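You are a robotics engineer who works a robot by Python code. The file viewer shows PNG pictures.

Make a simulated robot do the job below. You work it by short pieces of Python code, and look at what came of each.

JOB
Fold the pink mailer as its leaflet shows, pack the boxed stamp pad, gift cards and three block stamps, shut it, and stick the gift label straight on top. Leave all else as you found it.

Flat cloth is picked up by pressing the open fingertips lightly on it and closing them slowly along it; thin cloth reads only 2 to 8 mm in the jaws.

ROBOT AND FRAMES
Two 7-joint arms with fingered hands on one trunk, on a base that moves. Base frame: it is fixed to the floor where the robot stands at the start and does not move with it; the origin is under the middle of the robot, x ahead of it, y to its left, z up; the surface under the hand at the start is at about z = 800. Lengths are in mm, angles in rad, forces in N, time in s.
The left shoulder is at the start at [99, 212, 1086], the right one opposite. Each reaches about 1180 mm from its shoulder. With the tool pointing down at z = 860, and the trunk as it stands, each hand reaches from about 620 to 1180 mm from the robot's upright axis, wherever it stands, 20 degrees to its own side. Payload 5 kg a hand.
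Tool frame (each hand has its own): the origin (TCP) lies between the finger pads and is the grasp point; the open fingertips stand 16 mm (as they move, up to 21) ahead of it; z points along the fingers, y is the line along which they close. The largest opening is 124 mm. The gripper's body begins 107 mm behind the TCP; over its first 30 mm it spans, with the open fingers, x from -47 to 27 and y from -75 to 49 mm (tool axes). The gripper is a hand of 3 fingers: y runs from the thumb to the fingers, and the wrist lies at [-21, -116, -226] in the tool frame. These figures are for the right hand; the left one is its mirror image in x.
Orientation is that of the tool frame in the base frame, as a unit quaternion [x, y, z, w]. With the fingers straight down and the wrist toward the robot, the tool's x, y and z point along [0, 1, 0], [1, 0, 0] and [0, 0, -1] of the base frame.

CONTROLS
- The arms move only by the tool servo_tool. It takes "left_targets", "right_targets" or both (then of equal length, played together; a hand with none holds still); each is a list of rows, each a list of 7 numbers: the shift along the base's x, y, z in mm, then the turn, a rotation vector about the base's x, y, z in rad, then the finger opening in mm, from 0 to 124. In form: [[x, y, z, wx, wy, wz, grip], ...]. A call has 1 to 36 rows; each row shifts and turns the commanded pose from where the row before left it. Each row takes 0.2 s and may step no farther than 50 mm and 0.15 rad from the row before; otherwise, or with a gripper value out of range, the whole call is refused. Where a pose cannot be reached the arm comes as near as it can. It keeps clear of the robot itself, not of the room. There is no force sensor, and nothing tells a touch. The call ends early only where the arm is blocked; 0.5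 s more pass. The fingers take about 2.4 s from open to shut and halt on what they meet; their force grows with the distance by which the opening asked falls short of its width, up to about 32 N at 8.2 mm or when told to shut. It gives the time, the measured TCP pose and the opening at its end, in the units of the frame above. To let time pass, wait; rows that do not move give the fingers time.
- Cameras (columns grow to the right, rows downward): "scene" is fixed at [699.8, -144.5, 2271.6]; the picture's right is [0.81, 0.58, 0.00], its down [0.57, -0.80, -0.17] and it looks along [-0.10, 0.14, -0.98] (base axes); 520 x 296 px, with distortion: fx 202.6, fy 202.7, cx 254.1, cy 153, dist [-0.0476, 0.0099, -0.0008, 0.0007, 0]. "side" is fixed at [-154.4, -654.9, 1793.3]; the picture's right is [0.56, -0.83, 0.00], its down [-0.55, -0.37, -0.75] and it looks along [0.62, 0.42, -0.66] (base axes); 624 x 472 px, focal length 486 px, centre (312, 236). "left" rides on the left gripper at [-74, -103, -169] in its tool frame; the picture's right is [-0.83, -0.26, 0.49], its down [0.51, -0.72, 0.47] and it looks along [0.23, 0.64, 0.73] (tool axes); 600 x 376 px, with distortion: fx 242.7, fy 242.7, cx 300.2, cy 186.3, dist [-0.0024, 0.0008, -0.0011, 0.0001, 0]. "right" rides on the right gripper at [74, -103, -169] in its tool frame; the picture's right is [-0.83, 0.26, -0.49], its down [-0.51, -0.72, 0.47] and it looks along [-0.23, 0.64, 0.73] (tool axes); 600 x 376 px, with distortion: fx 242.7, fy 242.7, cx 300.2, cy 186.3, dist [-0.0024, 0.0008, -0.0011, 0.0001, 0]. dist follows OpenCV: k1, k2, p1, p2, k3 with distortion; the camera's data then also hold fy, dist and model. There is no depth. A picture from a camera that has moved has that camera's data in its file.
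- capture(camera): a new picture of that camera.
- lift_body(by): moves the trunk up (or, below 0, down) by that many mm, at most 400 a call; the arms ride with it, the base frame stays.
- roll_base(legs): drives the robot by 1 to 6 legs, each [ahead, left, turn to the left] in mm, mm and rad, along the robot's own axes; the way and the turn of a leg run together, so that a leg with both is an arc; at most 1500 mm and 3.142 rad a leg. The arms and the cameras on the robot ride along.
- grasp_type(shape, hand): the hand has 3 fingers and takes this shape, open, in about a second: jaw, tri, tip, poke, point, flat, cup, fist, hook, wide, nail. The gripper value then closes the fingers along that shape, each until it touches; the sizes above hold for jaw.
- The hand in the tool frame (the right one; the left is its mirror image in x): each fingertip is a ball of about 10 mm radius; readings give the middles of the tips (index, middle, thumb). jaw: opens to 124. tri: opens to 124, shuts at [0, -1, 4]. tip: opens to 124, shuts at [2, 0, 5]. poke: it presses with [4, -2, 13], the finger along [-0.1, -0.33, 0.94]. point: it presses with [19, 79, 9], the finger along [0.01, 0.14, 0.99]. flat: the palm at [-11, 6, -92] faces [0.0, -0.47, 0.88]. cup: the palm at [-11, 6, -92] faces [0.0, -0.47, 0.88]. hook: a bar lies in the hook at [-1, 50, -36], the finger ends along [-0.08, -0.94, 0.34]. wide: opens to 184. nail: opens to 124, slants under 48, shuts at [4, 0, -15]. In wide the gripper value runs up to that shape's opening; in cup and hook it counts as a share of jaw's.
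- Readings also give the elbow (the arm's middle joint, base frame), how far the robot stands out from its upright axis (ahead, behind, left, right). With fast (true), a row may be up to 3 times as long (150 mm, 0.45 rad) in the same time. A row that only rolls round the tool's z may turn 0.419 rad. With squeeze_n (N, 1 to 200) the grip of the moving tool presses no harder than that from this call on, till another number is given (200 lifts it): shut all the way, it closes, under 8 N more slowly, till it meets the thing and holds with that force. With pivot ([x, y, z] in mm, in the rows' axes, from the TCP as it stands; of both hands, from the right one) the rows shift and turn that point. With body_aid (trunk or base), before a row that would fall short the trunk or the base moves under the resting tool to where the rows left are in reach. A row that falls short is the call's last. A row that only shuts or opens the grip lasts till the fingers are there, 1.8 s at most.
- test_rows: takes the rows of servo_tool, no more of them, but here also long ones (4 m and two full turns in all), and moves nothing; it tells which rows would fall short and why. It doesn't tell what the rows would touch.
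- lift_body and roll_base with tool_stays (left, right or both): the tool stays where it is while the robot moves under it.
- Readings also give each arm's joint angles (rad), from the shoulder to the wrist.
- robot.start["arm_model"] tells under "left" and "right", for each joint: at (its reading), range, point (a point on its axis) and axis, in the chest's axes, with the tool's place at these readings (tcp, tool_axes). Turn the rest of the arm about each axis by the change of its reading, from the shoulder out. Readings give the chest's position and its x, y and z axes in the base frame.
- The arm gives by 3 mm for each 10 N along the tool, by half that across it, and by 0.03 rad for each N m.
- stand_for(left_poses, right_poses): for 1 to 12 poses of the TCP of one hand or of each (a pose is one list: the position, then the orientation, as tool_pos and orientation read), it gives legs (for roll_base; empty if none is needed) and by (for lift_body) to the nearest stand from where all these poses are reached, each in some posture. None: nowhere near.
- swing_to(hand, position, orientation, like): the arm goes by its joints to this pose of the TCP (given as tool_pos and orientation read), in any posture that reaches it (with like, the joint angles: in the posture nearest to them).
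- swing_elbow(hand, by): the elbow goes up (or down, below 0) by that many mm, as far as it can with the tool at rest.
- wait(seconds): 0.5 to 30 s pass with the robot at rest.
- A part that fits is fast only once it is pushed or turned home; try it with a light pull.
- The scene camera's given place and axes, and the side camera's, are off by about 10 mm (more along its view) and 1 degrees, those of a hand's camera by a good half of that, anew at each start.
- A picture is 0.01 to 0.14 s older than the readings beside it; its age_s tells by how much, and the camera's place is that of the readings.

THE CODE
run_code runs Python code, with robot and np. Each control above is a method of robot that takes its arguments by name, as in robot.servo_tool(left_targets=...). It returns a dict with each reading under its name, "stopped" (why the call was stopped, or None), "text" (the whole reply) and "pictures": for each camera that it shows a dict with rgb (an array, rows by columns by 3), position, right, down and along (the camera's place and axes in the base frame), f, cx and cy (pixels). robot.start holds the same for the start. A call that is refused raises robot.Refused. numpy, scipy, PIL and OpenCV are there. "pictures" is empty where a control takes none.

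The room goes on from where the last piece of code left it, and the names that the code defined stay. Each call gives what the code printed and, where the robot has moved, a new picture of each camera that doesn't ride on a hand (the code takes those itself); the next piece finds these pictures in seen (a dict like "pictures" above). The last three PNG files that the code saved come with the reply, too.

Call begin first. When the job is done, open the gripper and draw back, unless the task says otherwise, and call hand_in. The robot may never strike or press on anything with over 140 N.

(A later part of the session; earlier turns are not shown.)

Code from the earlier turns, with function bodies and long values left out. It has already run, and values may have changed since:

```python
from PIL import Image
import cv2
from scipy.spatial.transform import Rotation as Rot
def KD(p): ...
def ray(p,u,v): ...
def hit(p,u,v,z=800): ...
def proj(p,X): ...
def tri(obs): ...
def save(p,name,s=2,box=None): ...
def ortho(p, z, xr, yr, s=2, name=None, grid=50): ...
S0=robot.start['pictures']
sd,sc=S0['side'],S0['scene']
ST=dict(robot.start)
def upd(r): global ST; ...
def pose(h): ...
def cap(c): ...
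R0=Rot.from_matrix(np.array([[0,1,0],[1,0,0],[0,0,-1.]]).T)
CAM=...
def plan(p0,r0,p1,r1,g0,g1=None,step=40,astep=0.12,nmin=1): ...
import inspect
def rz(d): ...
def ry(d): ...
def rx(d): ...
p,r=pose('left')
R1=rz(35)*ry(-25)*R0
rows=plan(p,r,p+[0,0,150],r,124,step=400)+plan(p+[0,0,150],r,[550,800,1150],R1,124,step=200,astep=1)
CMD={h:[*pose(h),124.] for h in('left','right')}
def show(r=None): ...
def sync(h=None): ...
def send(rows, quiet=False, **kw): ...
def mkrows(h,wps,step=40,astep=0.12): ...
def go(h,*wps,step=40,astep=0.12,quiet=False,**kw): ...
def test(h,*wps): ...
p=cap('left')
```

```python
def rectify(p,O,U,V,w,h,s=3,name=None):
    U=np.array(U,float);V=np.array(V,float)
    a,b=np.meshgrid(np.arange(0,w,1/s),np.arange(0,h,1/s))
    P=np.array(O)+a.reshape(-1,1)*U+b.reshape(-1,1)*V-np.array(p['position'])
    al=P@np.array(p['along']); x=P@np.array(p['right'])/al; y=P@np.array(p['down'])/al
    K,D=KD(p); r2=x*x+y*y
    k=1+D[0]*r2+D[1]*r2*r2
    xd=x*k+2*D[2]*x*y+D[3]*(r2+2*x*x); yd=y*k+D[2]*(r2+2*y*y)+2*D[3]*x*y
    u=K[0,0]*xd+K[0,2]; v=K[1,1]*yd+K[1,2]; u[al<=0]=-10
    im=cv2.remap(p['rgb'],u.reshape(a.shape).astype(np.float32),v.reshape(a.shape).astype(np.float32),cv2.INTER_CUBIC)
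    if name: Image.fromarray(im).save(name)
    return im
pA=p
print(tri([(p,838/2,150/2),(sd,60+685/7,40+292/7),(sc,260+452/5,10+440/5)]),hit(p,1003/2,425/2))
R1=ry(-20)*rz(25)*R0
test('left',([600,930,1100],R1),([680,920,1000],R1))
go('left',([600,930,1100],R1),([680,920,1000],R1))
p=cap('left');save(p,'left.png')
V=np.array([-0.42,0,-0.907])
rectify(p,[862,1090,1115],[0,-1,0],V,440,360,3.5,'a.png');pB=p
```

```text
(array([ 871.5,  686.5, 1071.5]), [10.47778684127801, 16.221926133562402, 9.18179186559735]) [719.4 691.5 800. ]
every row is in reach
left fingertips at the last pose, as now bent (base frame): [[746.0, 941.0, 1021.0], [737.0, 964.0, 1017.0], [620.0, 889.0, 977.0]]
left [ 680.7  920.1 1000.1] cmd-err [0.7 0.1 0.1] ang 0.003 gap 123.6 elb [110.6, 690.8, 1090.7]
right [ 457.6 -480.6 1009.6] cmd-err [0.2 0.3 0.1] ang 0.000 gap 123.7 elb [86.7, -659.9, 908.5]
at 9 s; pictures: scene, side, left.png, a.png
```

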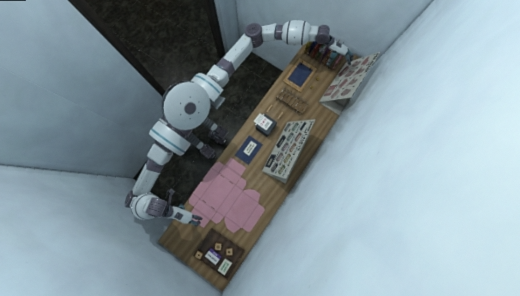

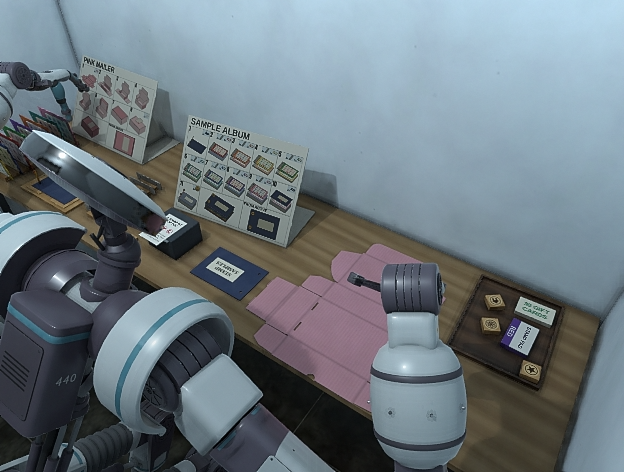

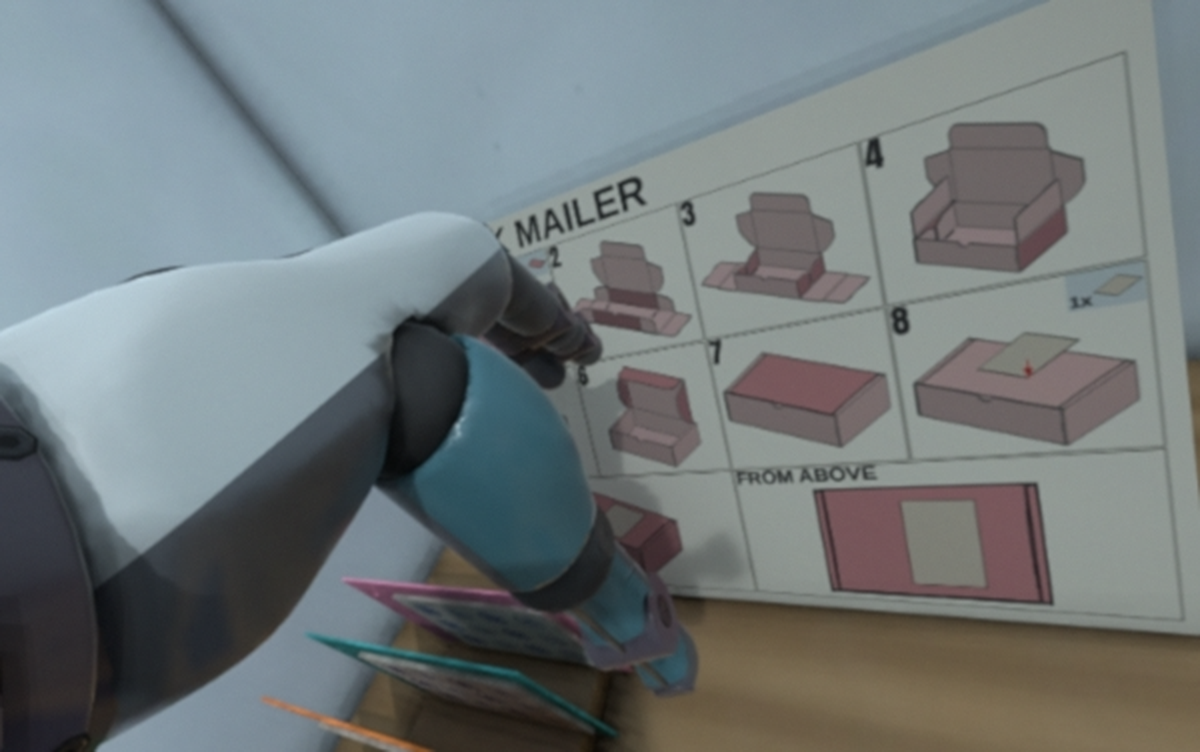

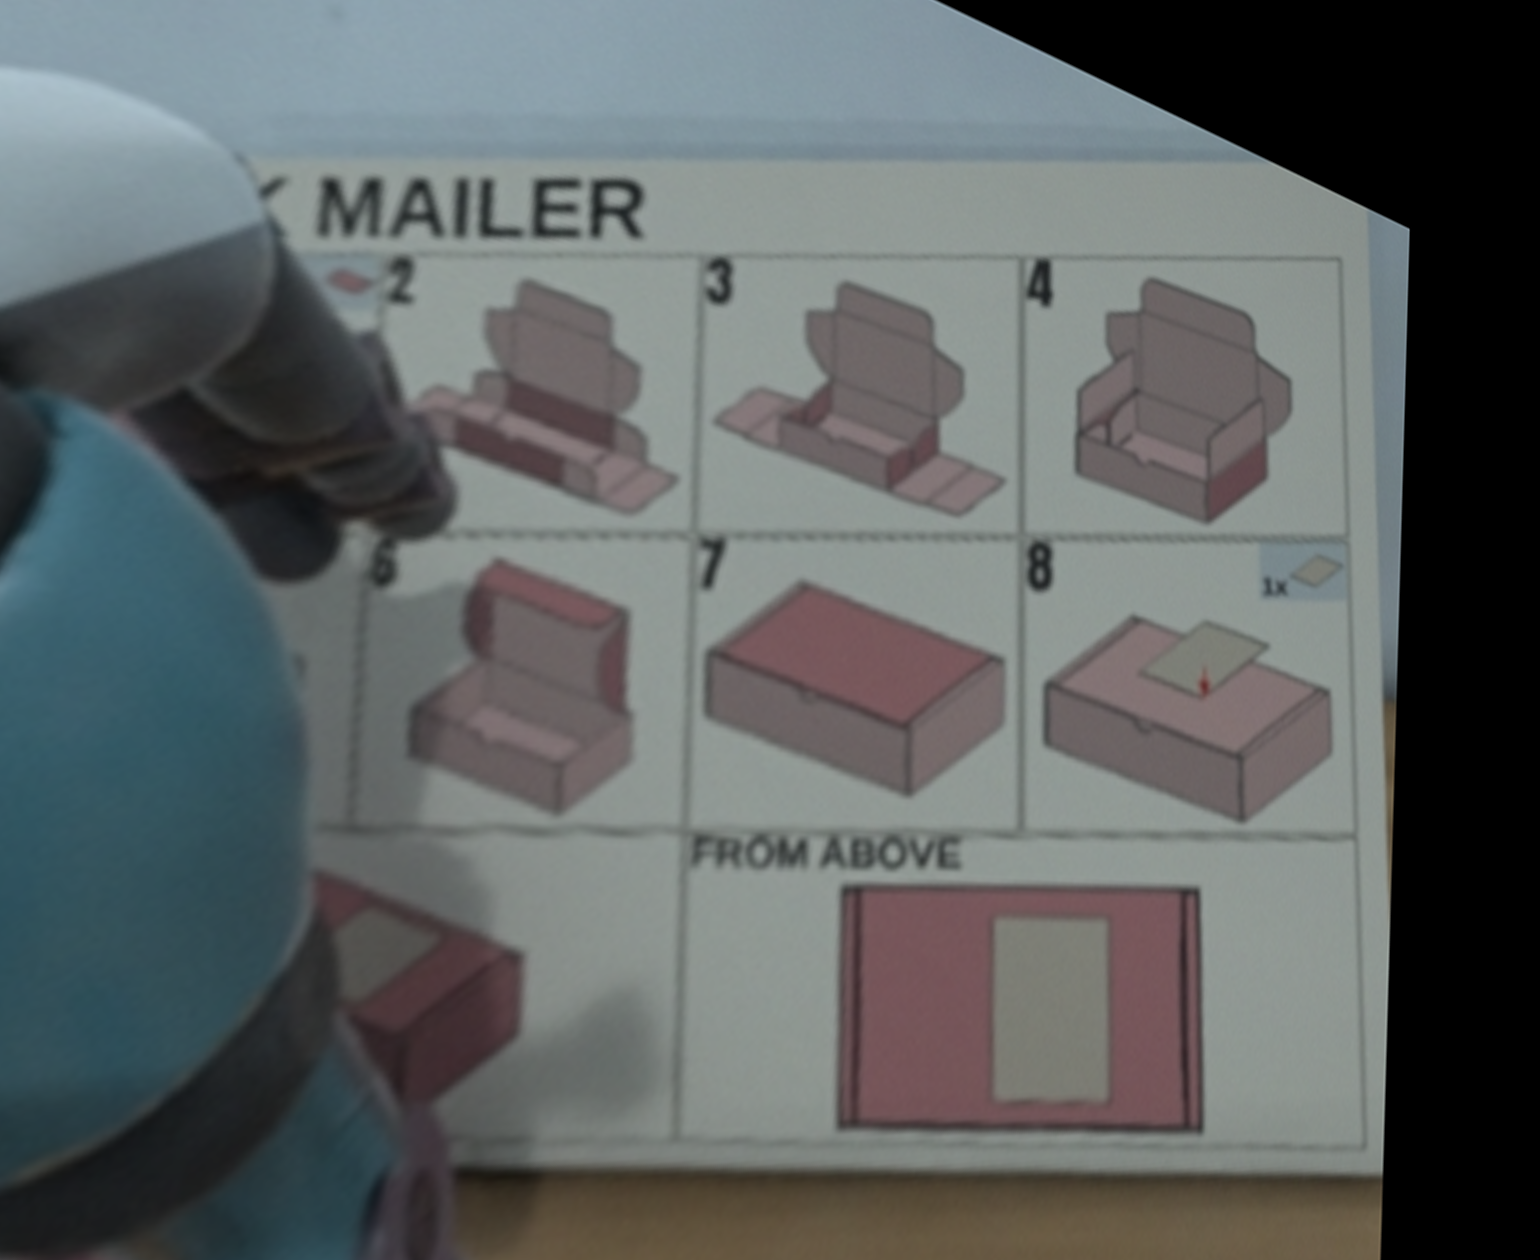

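```python
print(tri([(pB,343/2,578/2),(pA,522/2,620/2)]))
R1=ry(-10)*rz(25)*R0
test('left',([670,920,1080],R1),([690,1060,1080],R1))
go('left',([670,920,1080],R1),([690,1060,1080],R1))
p=cap('left');save(p,'left.png')
rectify(p,[862,1110,1115],[0,-1,0],V,300,360,4,'a.png');pC=p
```

```text
(array([ 661.5, 1160.4,  922.6]), [2.407050874844763, 2.4070508748444603])
left hand would fall short: row 2 (row 2: the arm is stretched; short by 32.0 mm and 0.0 rad; no clear posture reaches the last pose from here; it does with the base 71.0 mm ahead and 71.0 to the left; it does with the tool turned by [0.489, -0.175, 0.087] rad about the base axes; with body_aid the robot looks for a place from which the rows are in reach)
left fingertips at the last pose, as now bent (base frame): [[759.0, 1081.0, 1089.0], [749.0, 1104.0, 1087.0], [627.0, 1029.0, 1068.0]]
left [ 684.8 1029.5 1082.3] cmd-err [ -5.2 -30.5   2.3] ang 0.003 gap 123.7 elb [322.1, 625.0, 1184.3]
right [ 457.6 -480.6 1009.5] cmd-err [0.2 0.3 0. ] ang 0.000 gap 123.7 elb [90.8, -659.2, 909.6]
at 11 s; pictures: scene, side, left.png, a.png
```

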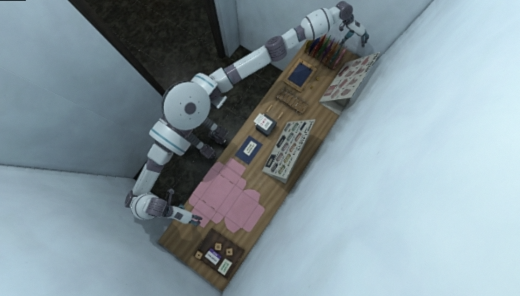

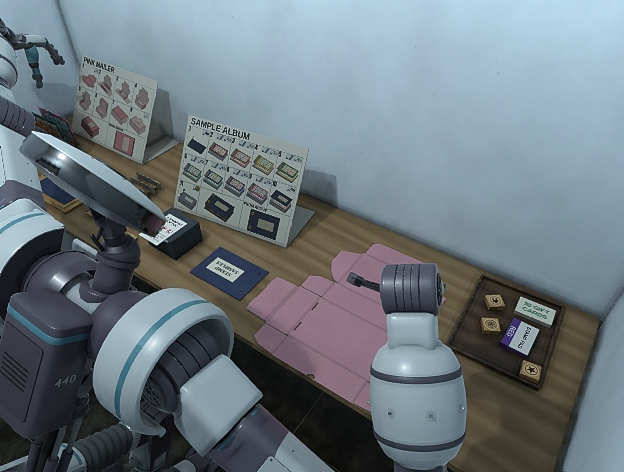

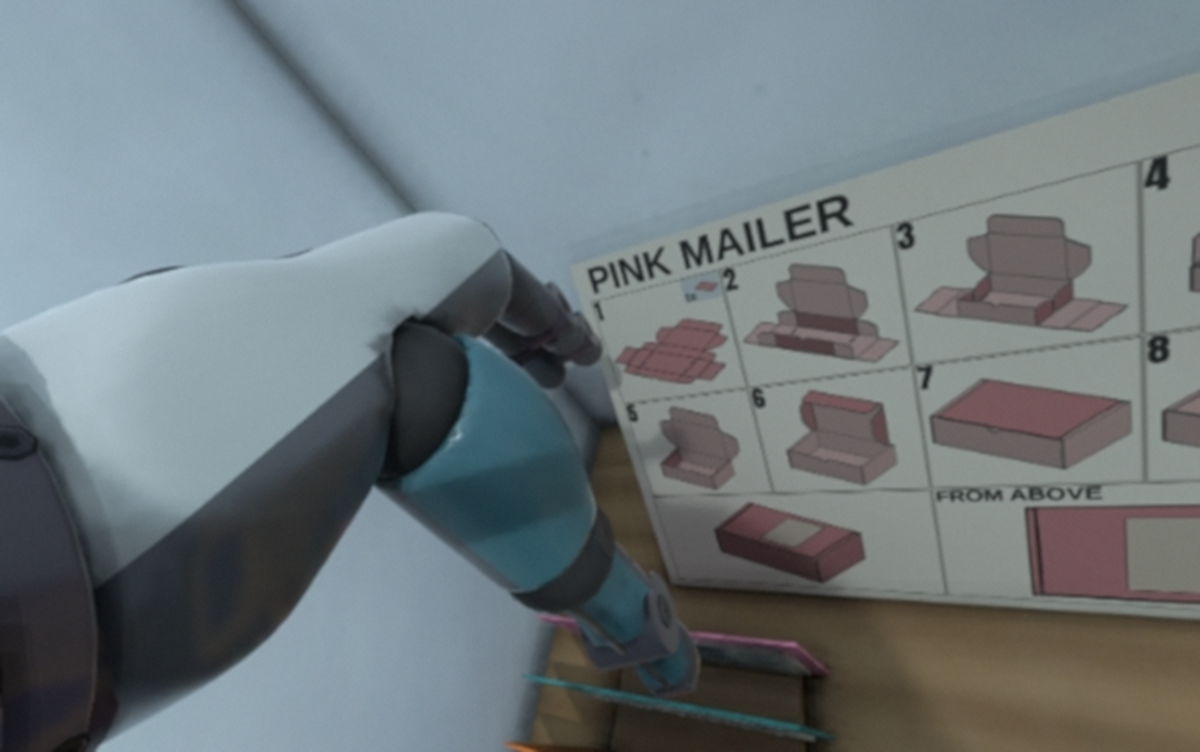

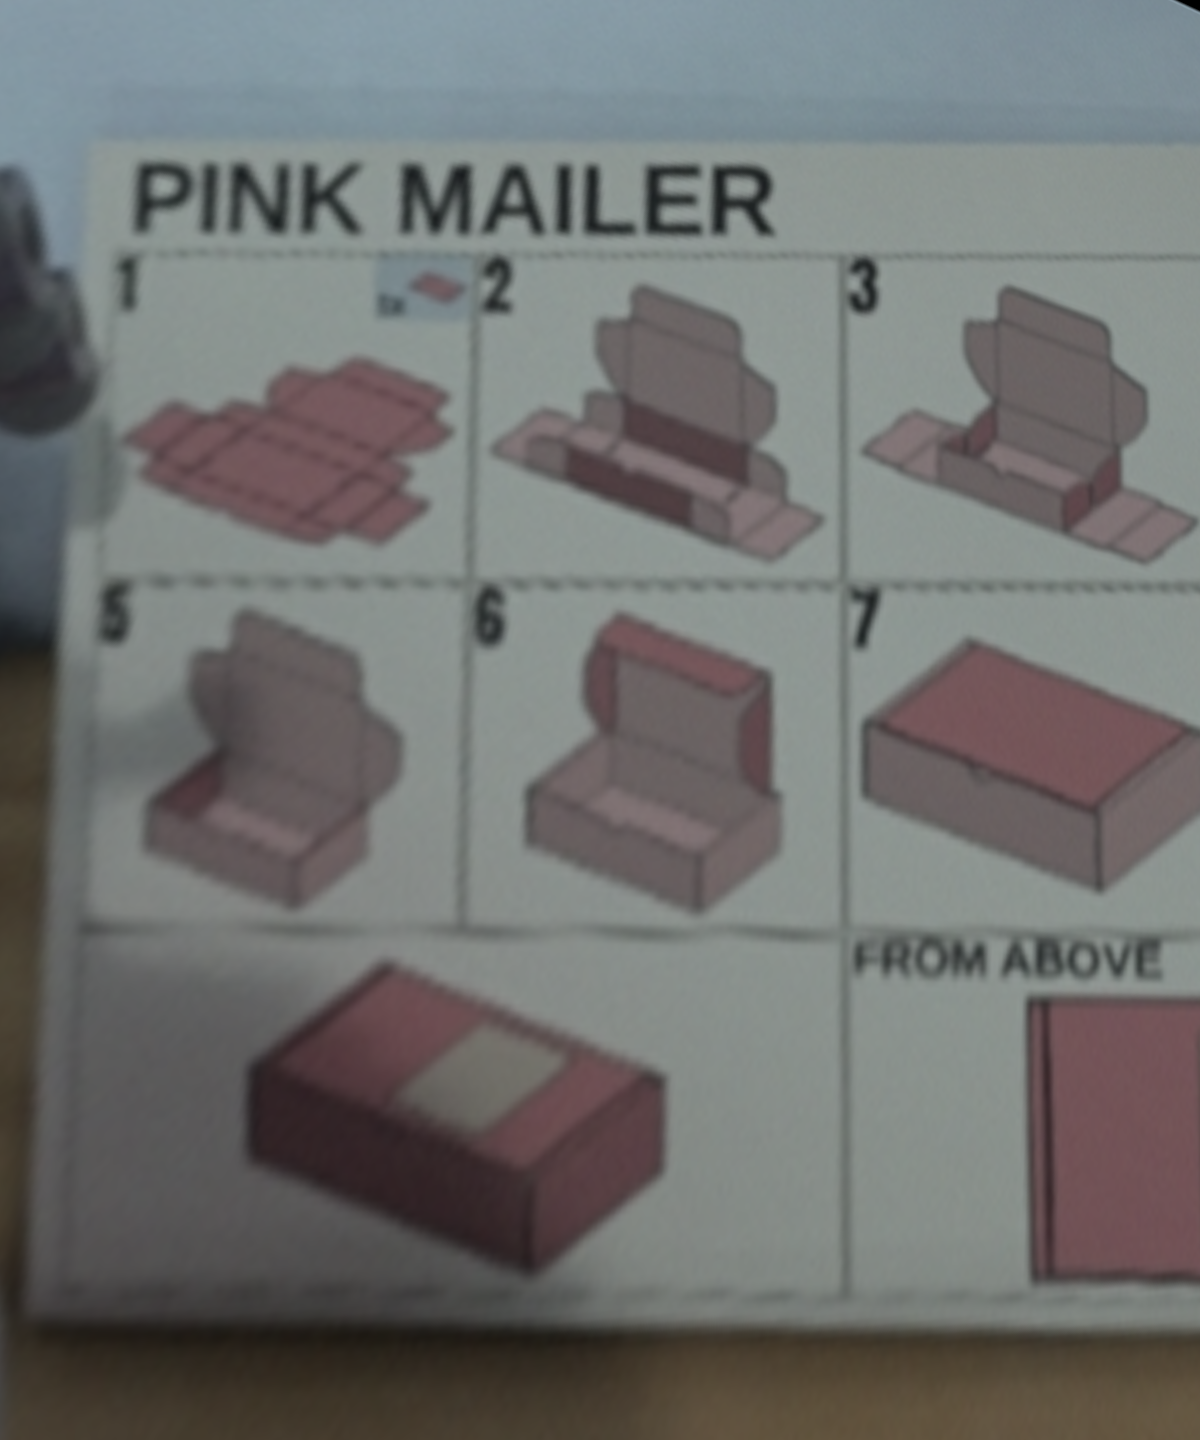

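```python
sync('left')
def ok(h,*wps):
    rows=mkrows(h,wps,150,0.4)
    t=robot.test_rows(**{h+'_targets':rows})['text']
    if 'every row is in reach' not in t: print(t); return False
    return True
def gos(h,*wps,**kw):
    if not ok(h,*wps): raise RuntimeError('unreachable')
    return go(h,*wps,**kw)
gos('left',([580,900,1130],),([520,520,1080],rz(20)*R0),([500,480,990],))
p=cap('left');save(p,'left.png');pD=p
print(ST['text'])
```

```text
left [503.  481.4 989. ] cmd-err [ 3.   1.4 -1. ] ang 0.006 gap 123.7 elb [22.3, 686.1, 1092.0]
right [ 457.2 -480.8 1009.7] cmd-err [-0.2  0.1  0.2] ang 0.000 gap 123.7 elb [87.8, -657.1, 907.0]
taken
at 16 s; pictures: scene, side, left.png
```

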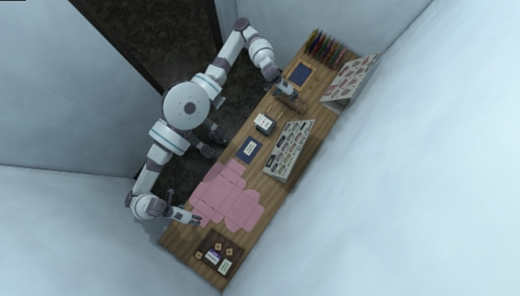

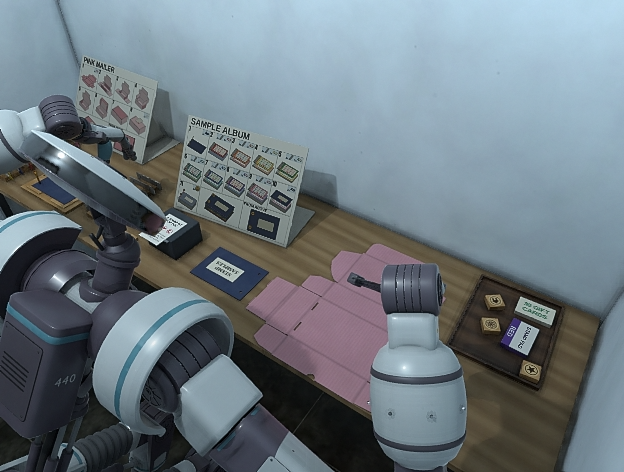

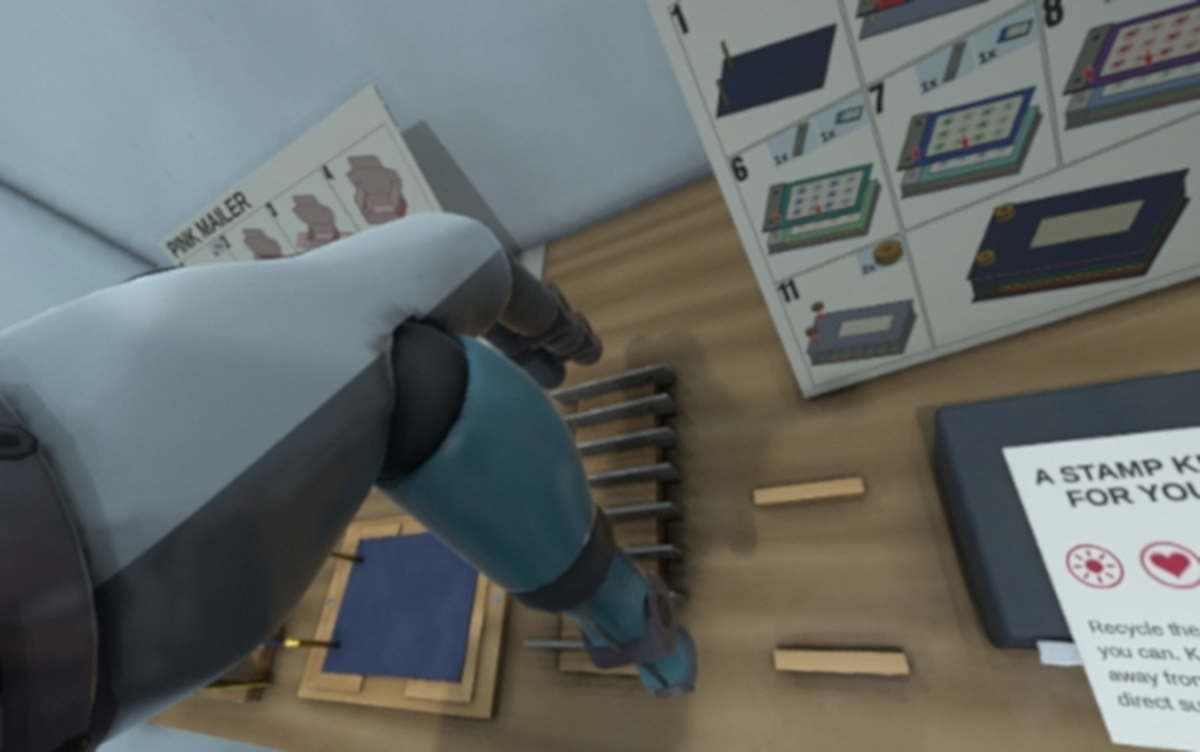

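```python
gos('left',([470,400,990],R0))
p=cap('left');save(p,'left.png');pE=p
gos('left',([400,400,960],R0))
p=cap('left');save(p,'a.png');pF=p
```

```text
left [471.8 400.  988.4] cmd-err [ 1.8  0.  -1.6] ang 0.010 gap 123.7 elb [23.1, 687.9, 1094.7]
right [ 457.5 -480.9 1009.5] cmd-err [0.1 0.  0. ] ang 0.000 gap 123.7 elb [83.9, -655.5, 909.9]
left hand would fall short: row 1 (row 1: joint 4 at its end (1 is at the shoulder); short by 75.0 mm and 0.0 rad; the last pose is in reach with the trunk moved by -150.0 mm; with body_aid the robot looks for a place from which the rows are in reach)
left fingertips at the last pose, as now bent (base frame): [[473.0, 392.0, 955.0], [474.0, 417.0, 954.0], [330.0, 401.0, 957.0]]
Traceback (most recent call last):
  File "code9", line 4, in <module>
    gos('left',([400,400,960],R0))
    ~~~^^^^^^^^^^^^^^^^^^^^^^^^^^^
  File "code8", line 9, in gos
    if not ok(h,*wps): raise RuntimeError('unreachable')
                       ^^^^^^^^^^^^^^^^^^^^^^^^^^^^^^^^^
RuntimeError: unreachable
at 17 s; pictures: scene, side, left.png
```

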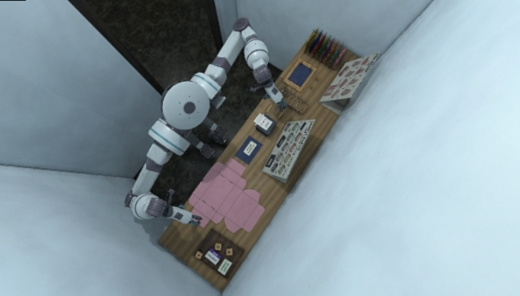

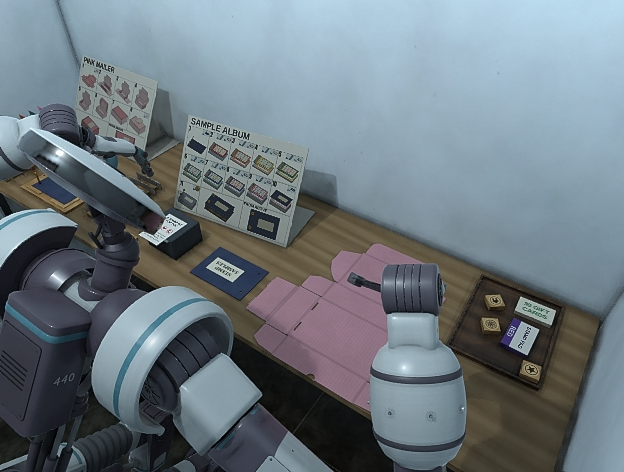

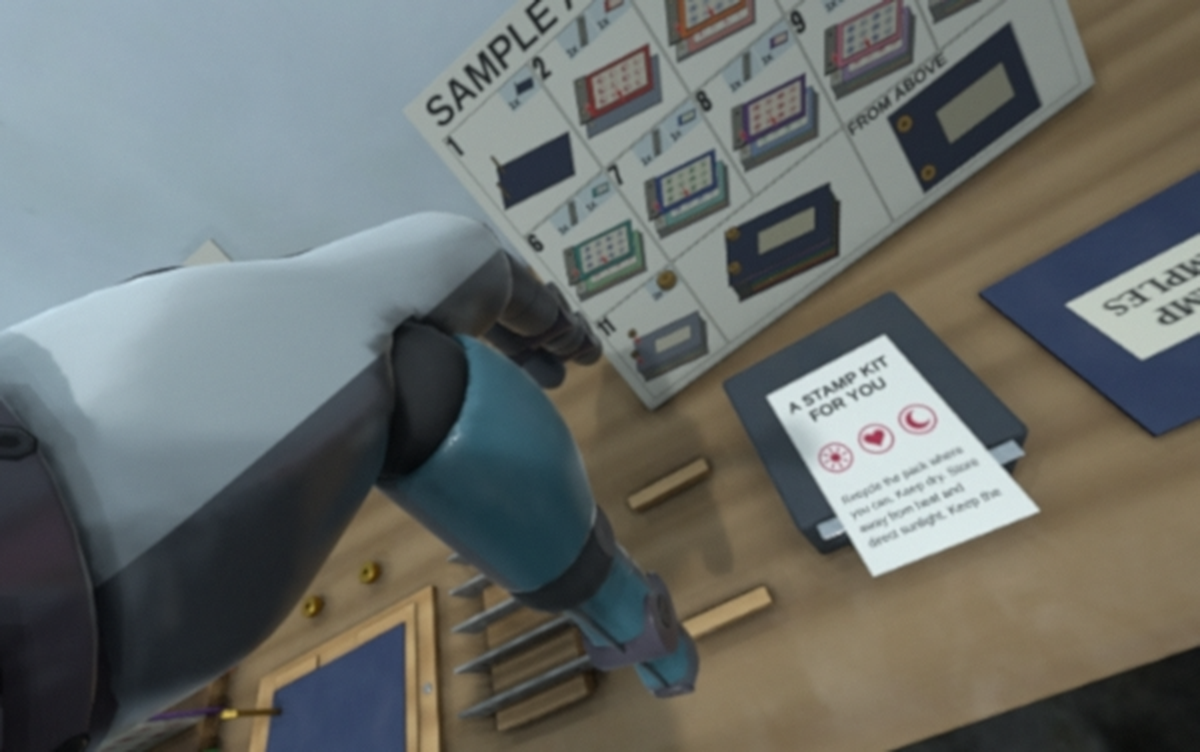

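```python
print(tri([(pD,1003/2,449/2),(pE,767/2,397/2)]))
print(tri([(pD,1112/2,742/2),(pE,873/2,576/2)]))
print('disp',tri([(pD,937/2,408/2),(pE,724/2,382/2)]))
print('leaflet corner',tri([(pD,807/2,398/2),(pE,652/2,410/2)]))
print('bar',tri([(pD,1040/2,663/2),(pE,822/2,539/2)]))
ortho(pE,870,(370,620),(180,400),5,'a.png',20)
save(seen['side'],'b.png',10,(130,195,220,270))
print(ST['chest position'],ST['trunk travel left (down, up)'])
```

```text
(array([530.5, 318.3, 867.2]), [0.04517764772923502, 0.045177647729136995])
(array([414.7, 322.2, 867.3]), [0.15603395922372945, 0.15603395922367758])
disp (array([560.8, 337.5, 860.6]), [0.21409571133450297, 0.21409571133447405])
leaflet corner (array([614.3, 407.7, 797.2]), [0.15133459093716664, 0.15133459093718243])
bar (array([439.8, 334.5, 867. ]), [0.4190303346446968, 0.4190303346445467])
[81.8, -0.4, 1099.5] [-271.0, 293.0]
at 17 s; pictures: a.png, b.png
```

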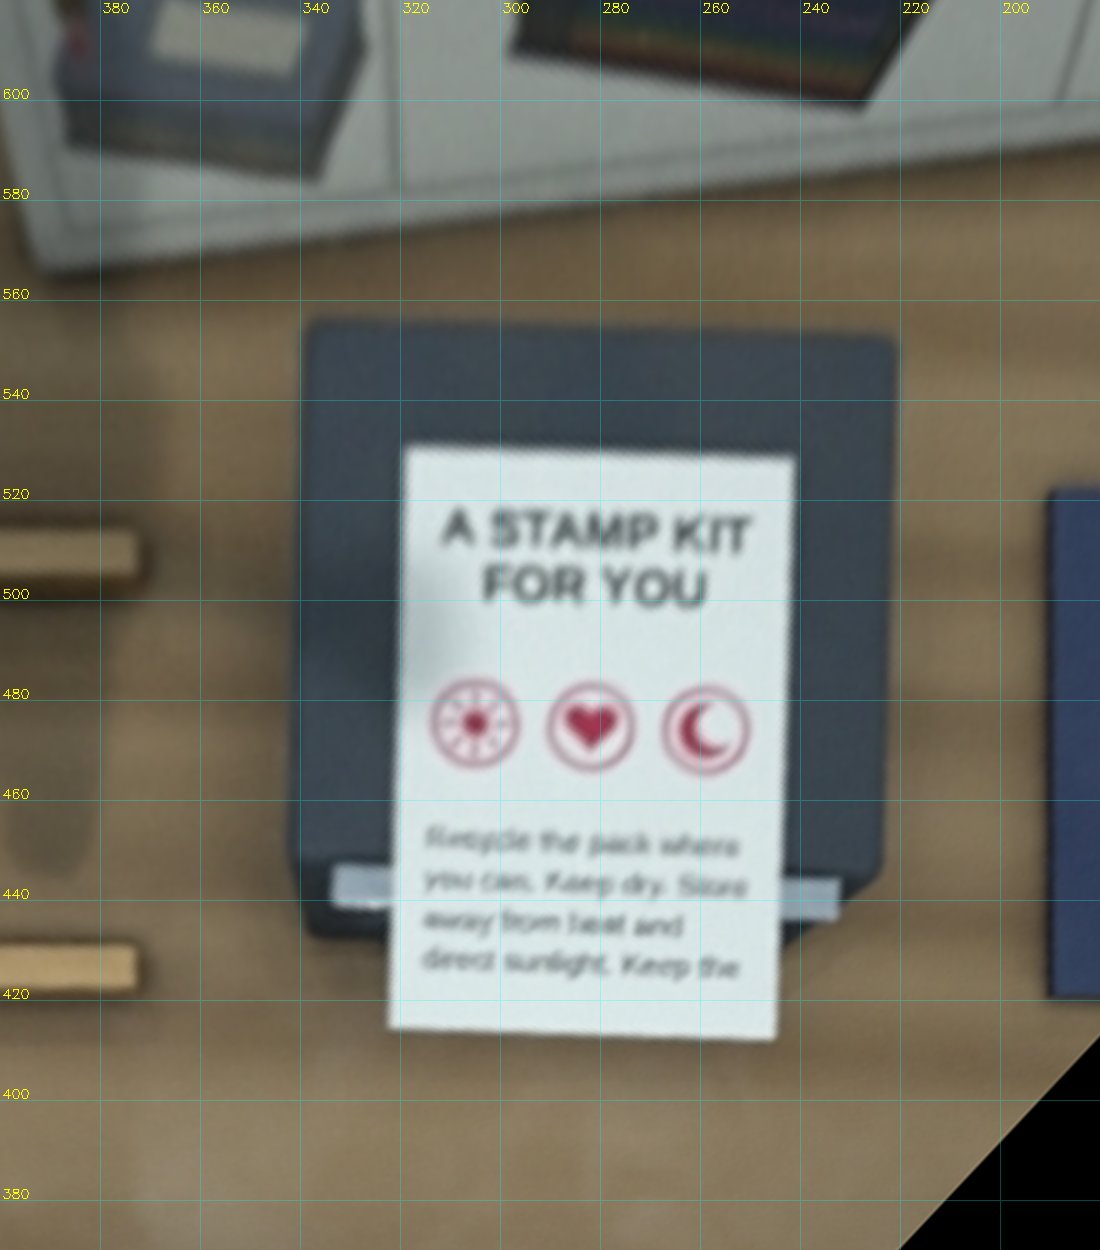

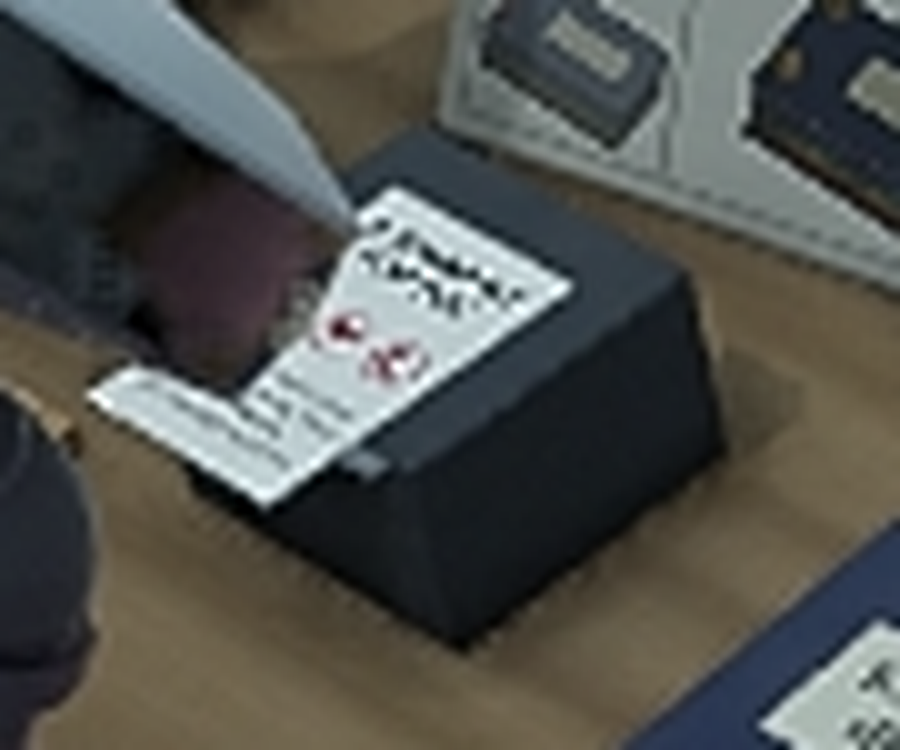

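```python
save(seen['scene'],'a.png',3)
ortho(seen['scene'],0,(-900,700),(-1200,1500),0.55,'b.png',100)
```

```text
at 17 s; pictures: a.png, b.png
```

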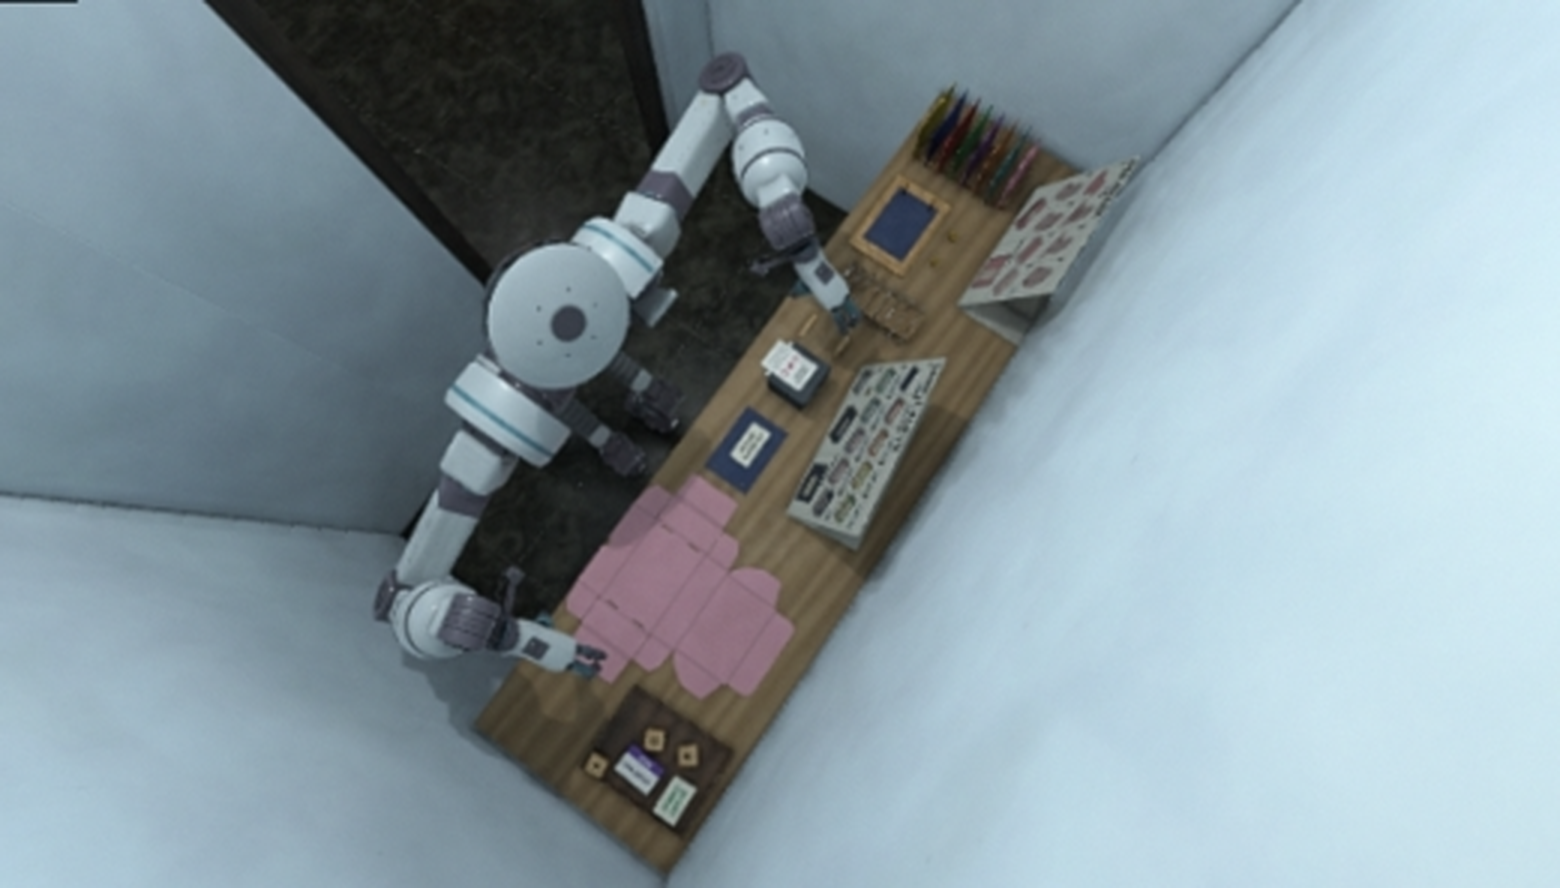

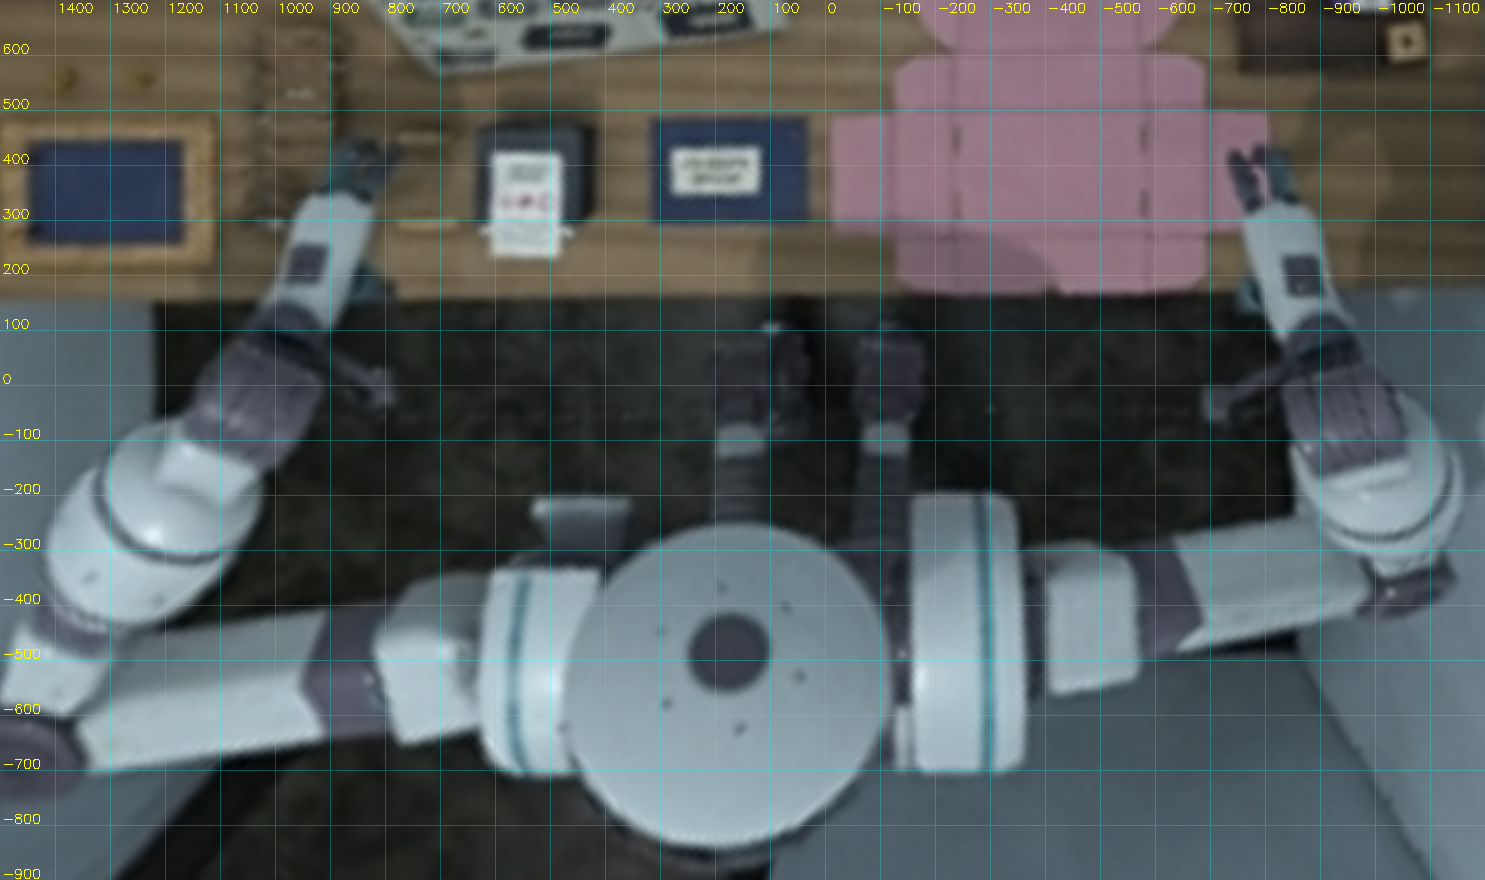

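```python
from scipy.optimize import least_squares
AM=robot.start['arm_model']
def rotm(a,t):
    x,y,z=a; K=np.array([[0,-z,y],[z,0,-x],[-y,x,0]]); return np.eye(3)+np.sin(t)*K+(1-np.cos(t))*K@K
MD={h:dict(at=np.array(AM[h]['at']),rng=np.array(AM[h]['range']),pt=np.array(AM[h]['point']),ax=np.array([np.array(a)/np.linalg.norm(a) for a in AM[h]['axis']]),tcp=np.array(AM[h]['tcp']),R=np.array(AM[h]['tool_axes']).T) for h in AM}
def chest(): return np.array(ST['chest position'],float),np.array(ST['chest axes'],float).T
def fk(h,q,ch=None):
    m=MD[h]; cp,cR=ch or chest()
    R=cR.copy();t=cp.copy();pts=[];axs=[]
    for i in range(7):
        pts.append(R@m['pt'][i]+t);axs.append(R@m['ax'][i])
        Ri=rotm(m['ax'][i],q[i]-m['at'][i]); t=t+R@(m['pt'][i]-Ri@m['pt'][i]); R=R@Ri
    return R@m['tcp']+t,R@m['R'],np.array(pts),np.array(axs)
def ik(h,p,R,q0,ch=None,it=80):
    m=MD[h];q=np.array(q0,float);Rm=R.as_matrix();lo=m['rng'][:,0]+.02;hi=m['rng'][:,1]-.02
    q=np.clip(q,lo,hi)
    for k in range(it):
        t,Rc,pts,axs=fk(h,q,ch)
        e=np.r_[np.array(p)-t,200*Rot.from_matrix(Rm@Rc.T).as_rotvec()]
        if np.linalg.norm(e)<0.3:break
        J=np.vstack([np.cross(axs,t-pts).T,200*axs.T])
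        free=np.ones(7,bool)
        for _ in range(3):
            Jf=J*free
            dq=Jf.T@np.linalg.solve(Jf@Jf.T+100*np.eye(6),e)
            bad=((q<=lo)&(dq<0))|((q>=hi)&(dq>0))
            if not (bad&free).any():break
            free&=~bad
        dq*=min(1,0.3/max(1e-9,np.abs(dq).max()))
        q=np.clip(q+dq,lo,hi)
    return q,np.linalg.norm(e),pts
for h in MD:
    t,R,pts,_=fk(h,ST[h+'_joint angles']);print(t,pose(h)[0],pts[3],ST[h+'_elbow'])
gos('left',([560,300,1080],R0))
r=upd(robot.lift_body(by=150));print(r['text']);sync()
```

```text
[471.1 399.9 989.5] [471.8 400.  988.4] [  23.6  685.3 1091.4] [23.1, 687.9, 1094.7]
[ 457.  -480.4 1009.9] [ 457.5 -480.9 1009.5] [  85.1 -657.1  908.8] [83.9, -655.5, 909.9]
left [ 561.7  298.4 1079.6] cmd-err [ 1.7 -1.6 -0.4] ang 0.010 gap 123.7 elb [240.2, 667.8, 1128.4]
right [ 457.5 -481.1 1009.5] cmd-err [ 0.1 -0.2  0. ] ang 0.000 gap 123.7 elb [87.6, -657.6, 909.2]
t: 20.5
left_tool_pos: [562.7, 300.3, 1230.8]
left_orientation: [0.708, 0.706, 0.0, 0.001]
left_finger_gap: 123.7
left_shape: jaw
left_fingertips: [[-8.4, 71.6, 4.0], [15.8, 72.3, 4.6], [0.5, -72.2, 2.7]]
left_joint angles: [1.761, 1.166, -0.604, 2.285, 1.361, -1.826, 0.923]
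left_elbow: [279.3, 642.5, 1200.6]
right_tool_pos: [456.6, -480.6, 1159.6]
right_orientation: [0.707, 0.707, 0.0, 0.002]
right_finger_gap: 123.7
right_shape: jaw
right_fingertips: [[8.4, 71.1, 5.2], [-15.6, 71.5, 5.5], [-0.1, -72.1, 1.9]]
right_joint angles: [0.414, 1.155, 0.824, 2.346, 1.384, -1.827, 0.456]
right_elbow: [90.0, -659.6, 1059.6]
trunk travel left (down, up): [-426.0, 137.0]
robot x, y, heading: [-0.6, -0.5, -0.001]
stands out: [658.0, 261.0, 737.0, 749.0]
chest position: [56.5, 0.1, 1240.0]
chest axes: [[0.8838, 0.0, -0.4678], [0.0, 1.0, -0.0001], [0.4678, 0.0001, 0.8838]]
at 21 s; pictures: scene, side
```

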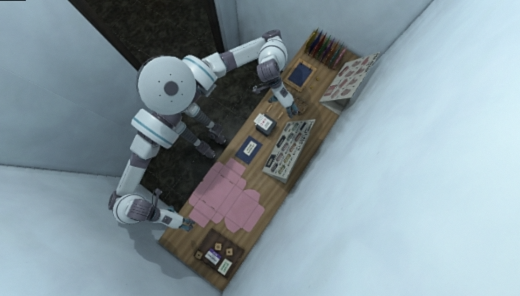

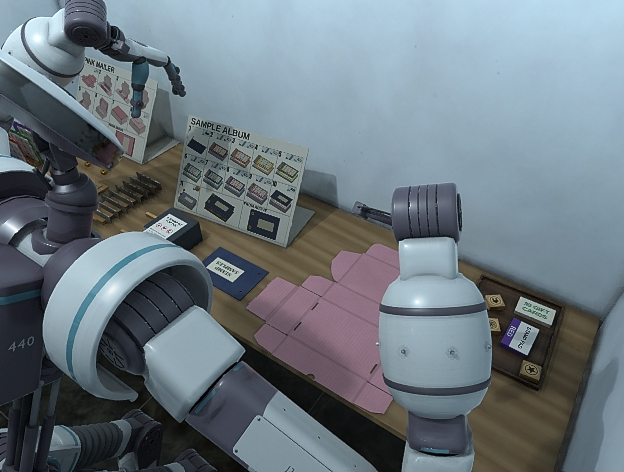

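```python
def stance(bx,by,hd,lift):
    a=np.interp(lift,[0,150,285],[36.16,27.9,20]);cx=np.interp(lift,[0,150,285],[82.4,56.5,30]);cz=np.interp(lift,[0,150,285],[1098,1240,1368])
    return rz(hd).apply([cx,0,cz])+[bx,by,0],(rz(hd)*ry(a)).as_matrix()
seeds={h:[np.array(ST[h+'_joint angles']),np.array(robot.start[h+'_joint angles'])] for h in MD}
def reach(h,p,R,ch):
    best=None
    for s in seeds[h]:
        q,e,pts=ik(h,p,R,s,ch,50)
        if e<1:return True,q,pts
    return False,q,pts
import time;t0=time.time()
for stc in [(0,0,0,150),(-130,0,0,150),(-130,-100,-15,150),(-130,-100,-15,280),(-130,-100,-15,0)]:
    ch=stance(*stc);print(stc)
    for h,P,yaws in[('right',[480,-400,830],[-45,0,45,90,135]),('right',[360,-300,820],[-45,0,45,90,135]),('left',[480,-230,830],[45,0,-45,-90,-135])]:
        s=''
        for yaw in yaws:
            s+=' y%d:'%yaw
            for tilt in[-30,0,30,60]:
                o,q,pts=reach(h,P,rz(yaw)*ry(-tilt)*R0,ch); s+='#' if o else '.'
        print('  ',h,P,s)
print(time.time()-t0)
```

```text
(0, 0, 0, 150)
   right [480, -400, 830]  y-45:##.# y0:#### y45:#### y90:#### y135:###.
   right [360, -300, 820]  y-45:...# y0:...# y45:..## y90:.### y135:.###
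   left [480, -230, 830]  y45:##.. y0:###. y-45:#### y-90:#### y-135:####
(-130, 0, 0, 150)
   right [480, -400, 830]  y-45:#### y0:#### y45:#### y90:#### y135:###.
   right [360, -300, 820]  y-45:#### y0:##.# y45:#### y90:#### y135:####
   left [480, -230, 830]  y45:##.. y0:#### y-45:#### y-90:#### y-135:####
(-130, -100, -15, 150)
   right [480, -400, 830]  y-45:#### y0:#### y45:#### y90:#### y135:###.
   right [360, -300, 820]  y-45:#### y0:#### y45:#### y90:#### y135:####
   left [480, -230, 830]  y45:###. y0:#### y-45:#### y-90:#### y-135:####
(-130, -100, -15, 280)
   right [480, -400, 830]  y-45:#### y0:#### y45:#### y90:#### y135:###.
   right [360, -300, 820]  y-45:#### y0:#### y45:#### y90:#### y135:###.
   left [480, -230, 830]  y45:###. y0:#### y-45:#### y-90:#### y-135:####
(-130, -100, -15, 0)
   right [480, -400, 830]  y-45:##.# y0:#### y45:#### y90:#### y135:###.
   right [360, -300, 820]  y-45:##.. y0:#... y45:#### y90:#### y135:####
   left [480, -230, 830]  y45:###. y0:#### y-45:#### y-90:#### y-135:####
2.6418747901916504
at 21 s; pictures: none, as the robot has not moved
```

```python
r=upd(robot.roll_base(legs=[[-120,0,0]]));print(r['stopped'],r['robot x, y, heading'],r['stands out']);sync();show()
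def snap(h):
    p=cap(h);p=dict(p);p['tool']=pose(h);p['h']=h;return p
VR=[]
for P,R in [([480,-430,1000],R0),([470,-420,900],ry(20)*R0),([520,-300,900],rz(45)*ry(10)*R0),([560,-330,930],rz(90)*R0)]:
    gos('right',(P,R)); VR.append(snap('right'))
def sheet(ps,name,s=1.3,cols=2):
    w,h=int(600*s),int(376*s);rows=(len(ps)+cols-1)//cols
    im=Image.new('RGB',(w*cols,h*rows))
    for i,p in enumerate(ps): im.paste(Image.fromarray(p['rgb']).resize((w,h),Image.LANCZOS),(w*(i%cols),h*(i//cols)))
    im.save(name)
sheet(VR,'a.png')
```

```text
None [-120.5, -2.4, 0.002] [659.0, 261.0, 737.0, 749.0]
left [ 445.8  300.6 1228.1] cmd-err [0. 0. 0.] ang 0.000 gap 123.7 elb [163.4, 642.3, 1197.8]
right [ 341.8 -480.1 1158.8] cmd-err [0. 0. 0.] ang 0.000 gap 123.7 elb [-30.2, -660.8, 1058.9]
left [ 444.1  300.7 1229.9] cmd-err [-1.7  0.1  1.8] ang 0.000 gap 123.7 elb [164.2, 643.8, 1196.4]
right [ 478.6 -431.2 1003.3] cmd-err [-1.4 -1.2  3.3] ang 0.005 gap 123.8 elb [-4.3, -681.7, 1146.9]
left [ 443.7  300.8 1230. ] cmd-err [-2.1  0.2  1.9] ang 0.003 gap 123.7 elb [163.9, 642.5, 1198.5]
right [ 469.4 -420.6  903.1] cmd-err [-0.6 -0.6  3.1] ang 0.005 gap 123.8 elb [56.2, -652.3, 1066.9]
left [ 443.8  300.7 1230. ] cmd-err [-2.   0.1  1.9] ang 0.003 gap 123.7 elb [163.9, 642.5, 1198.5]
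right [ 517.1 -299.3  900.6] cmd-err [-2.9  0.7  0.6] ang 0.005 gap 123.8 elb [129.9, -599.9, 1008.1]
left [ 443.9  300.6 1230. ] cmd-err [-1.9  0.   1.9] ang 0.003 gap 123.7 elb [163.9, 642.5, 1198.5]
right [ 557.7 -331.4  930.4] cmd-err [-2.3 -1.4  0.4] ang 0.006 gap 123.8 elb [179.0, -576.1, 1012.6]
at 29 s; pictures: scene, side, a.png
```

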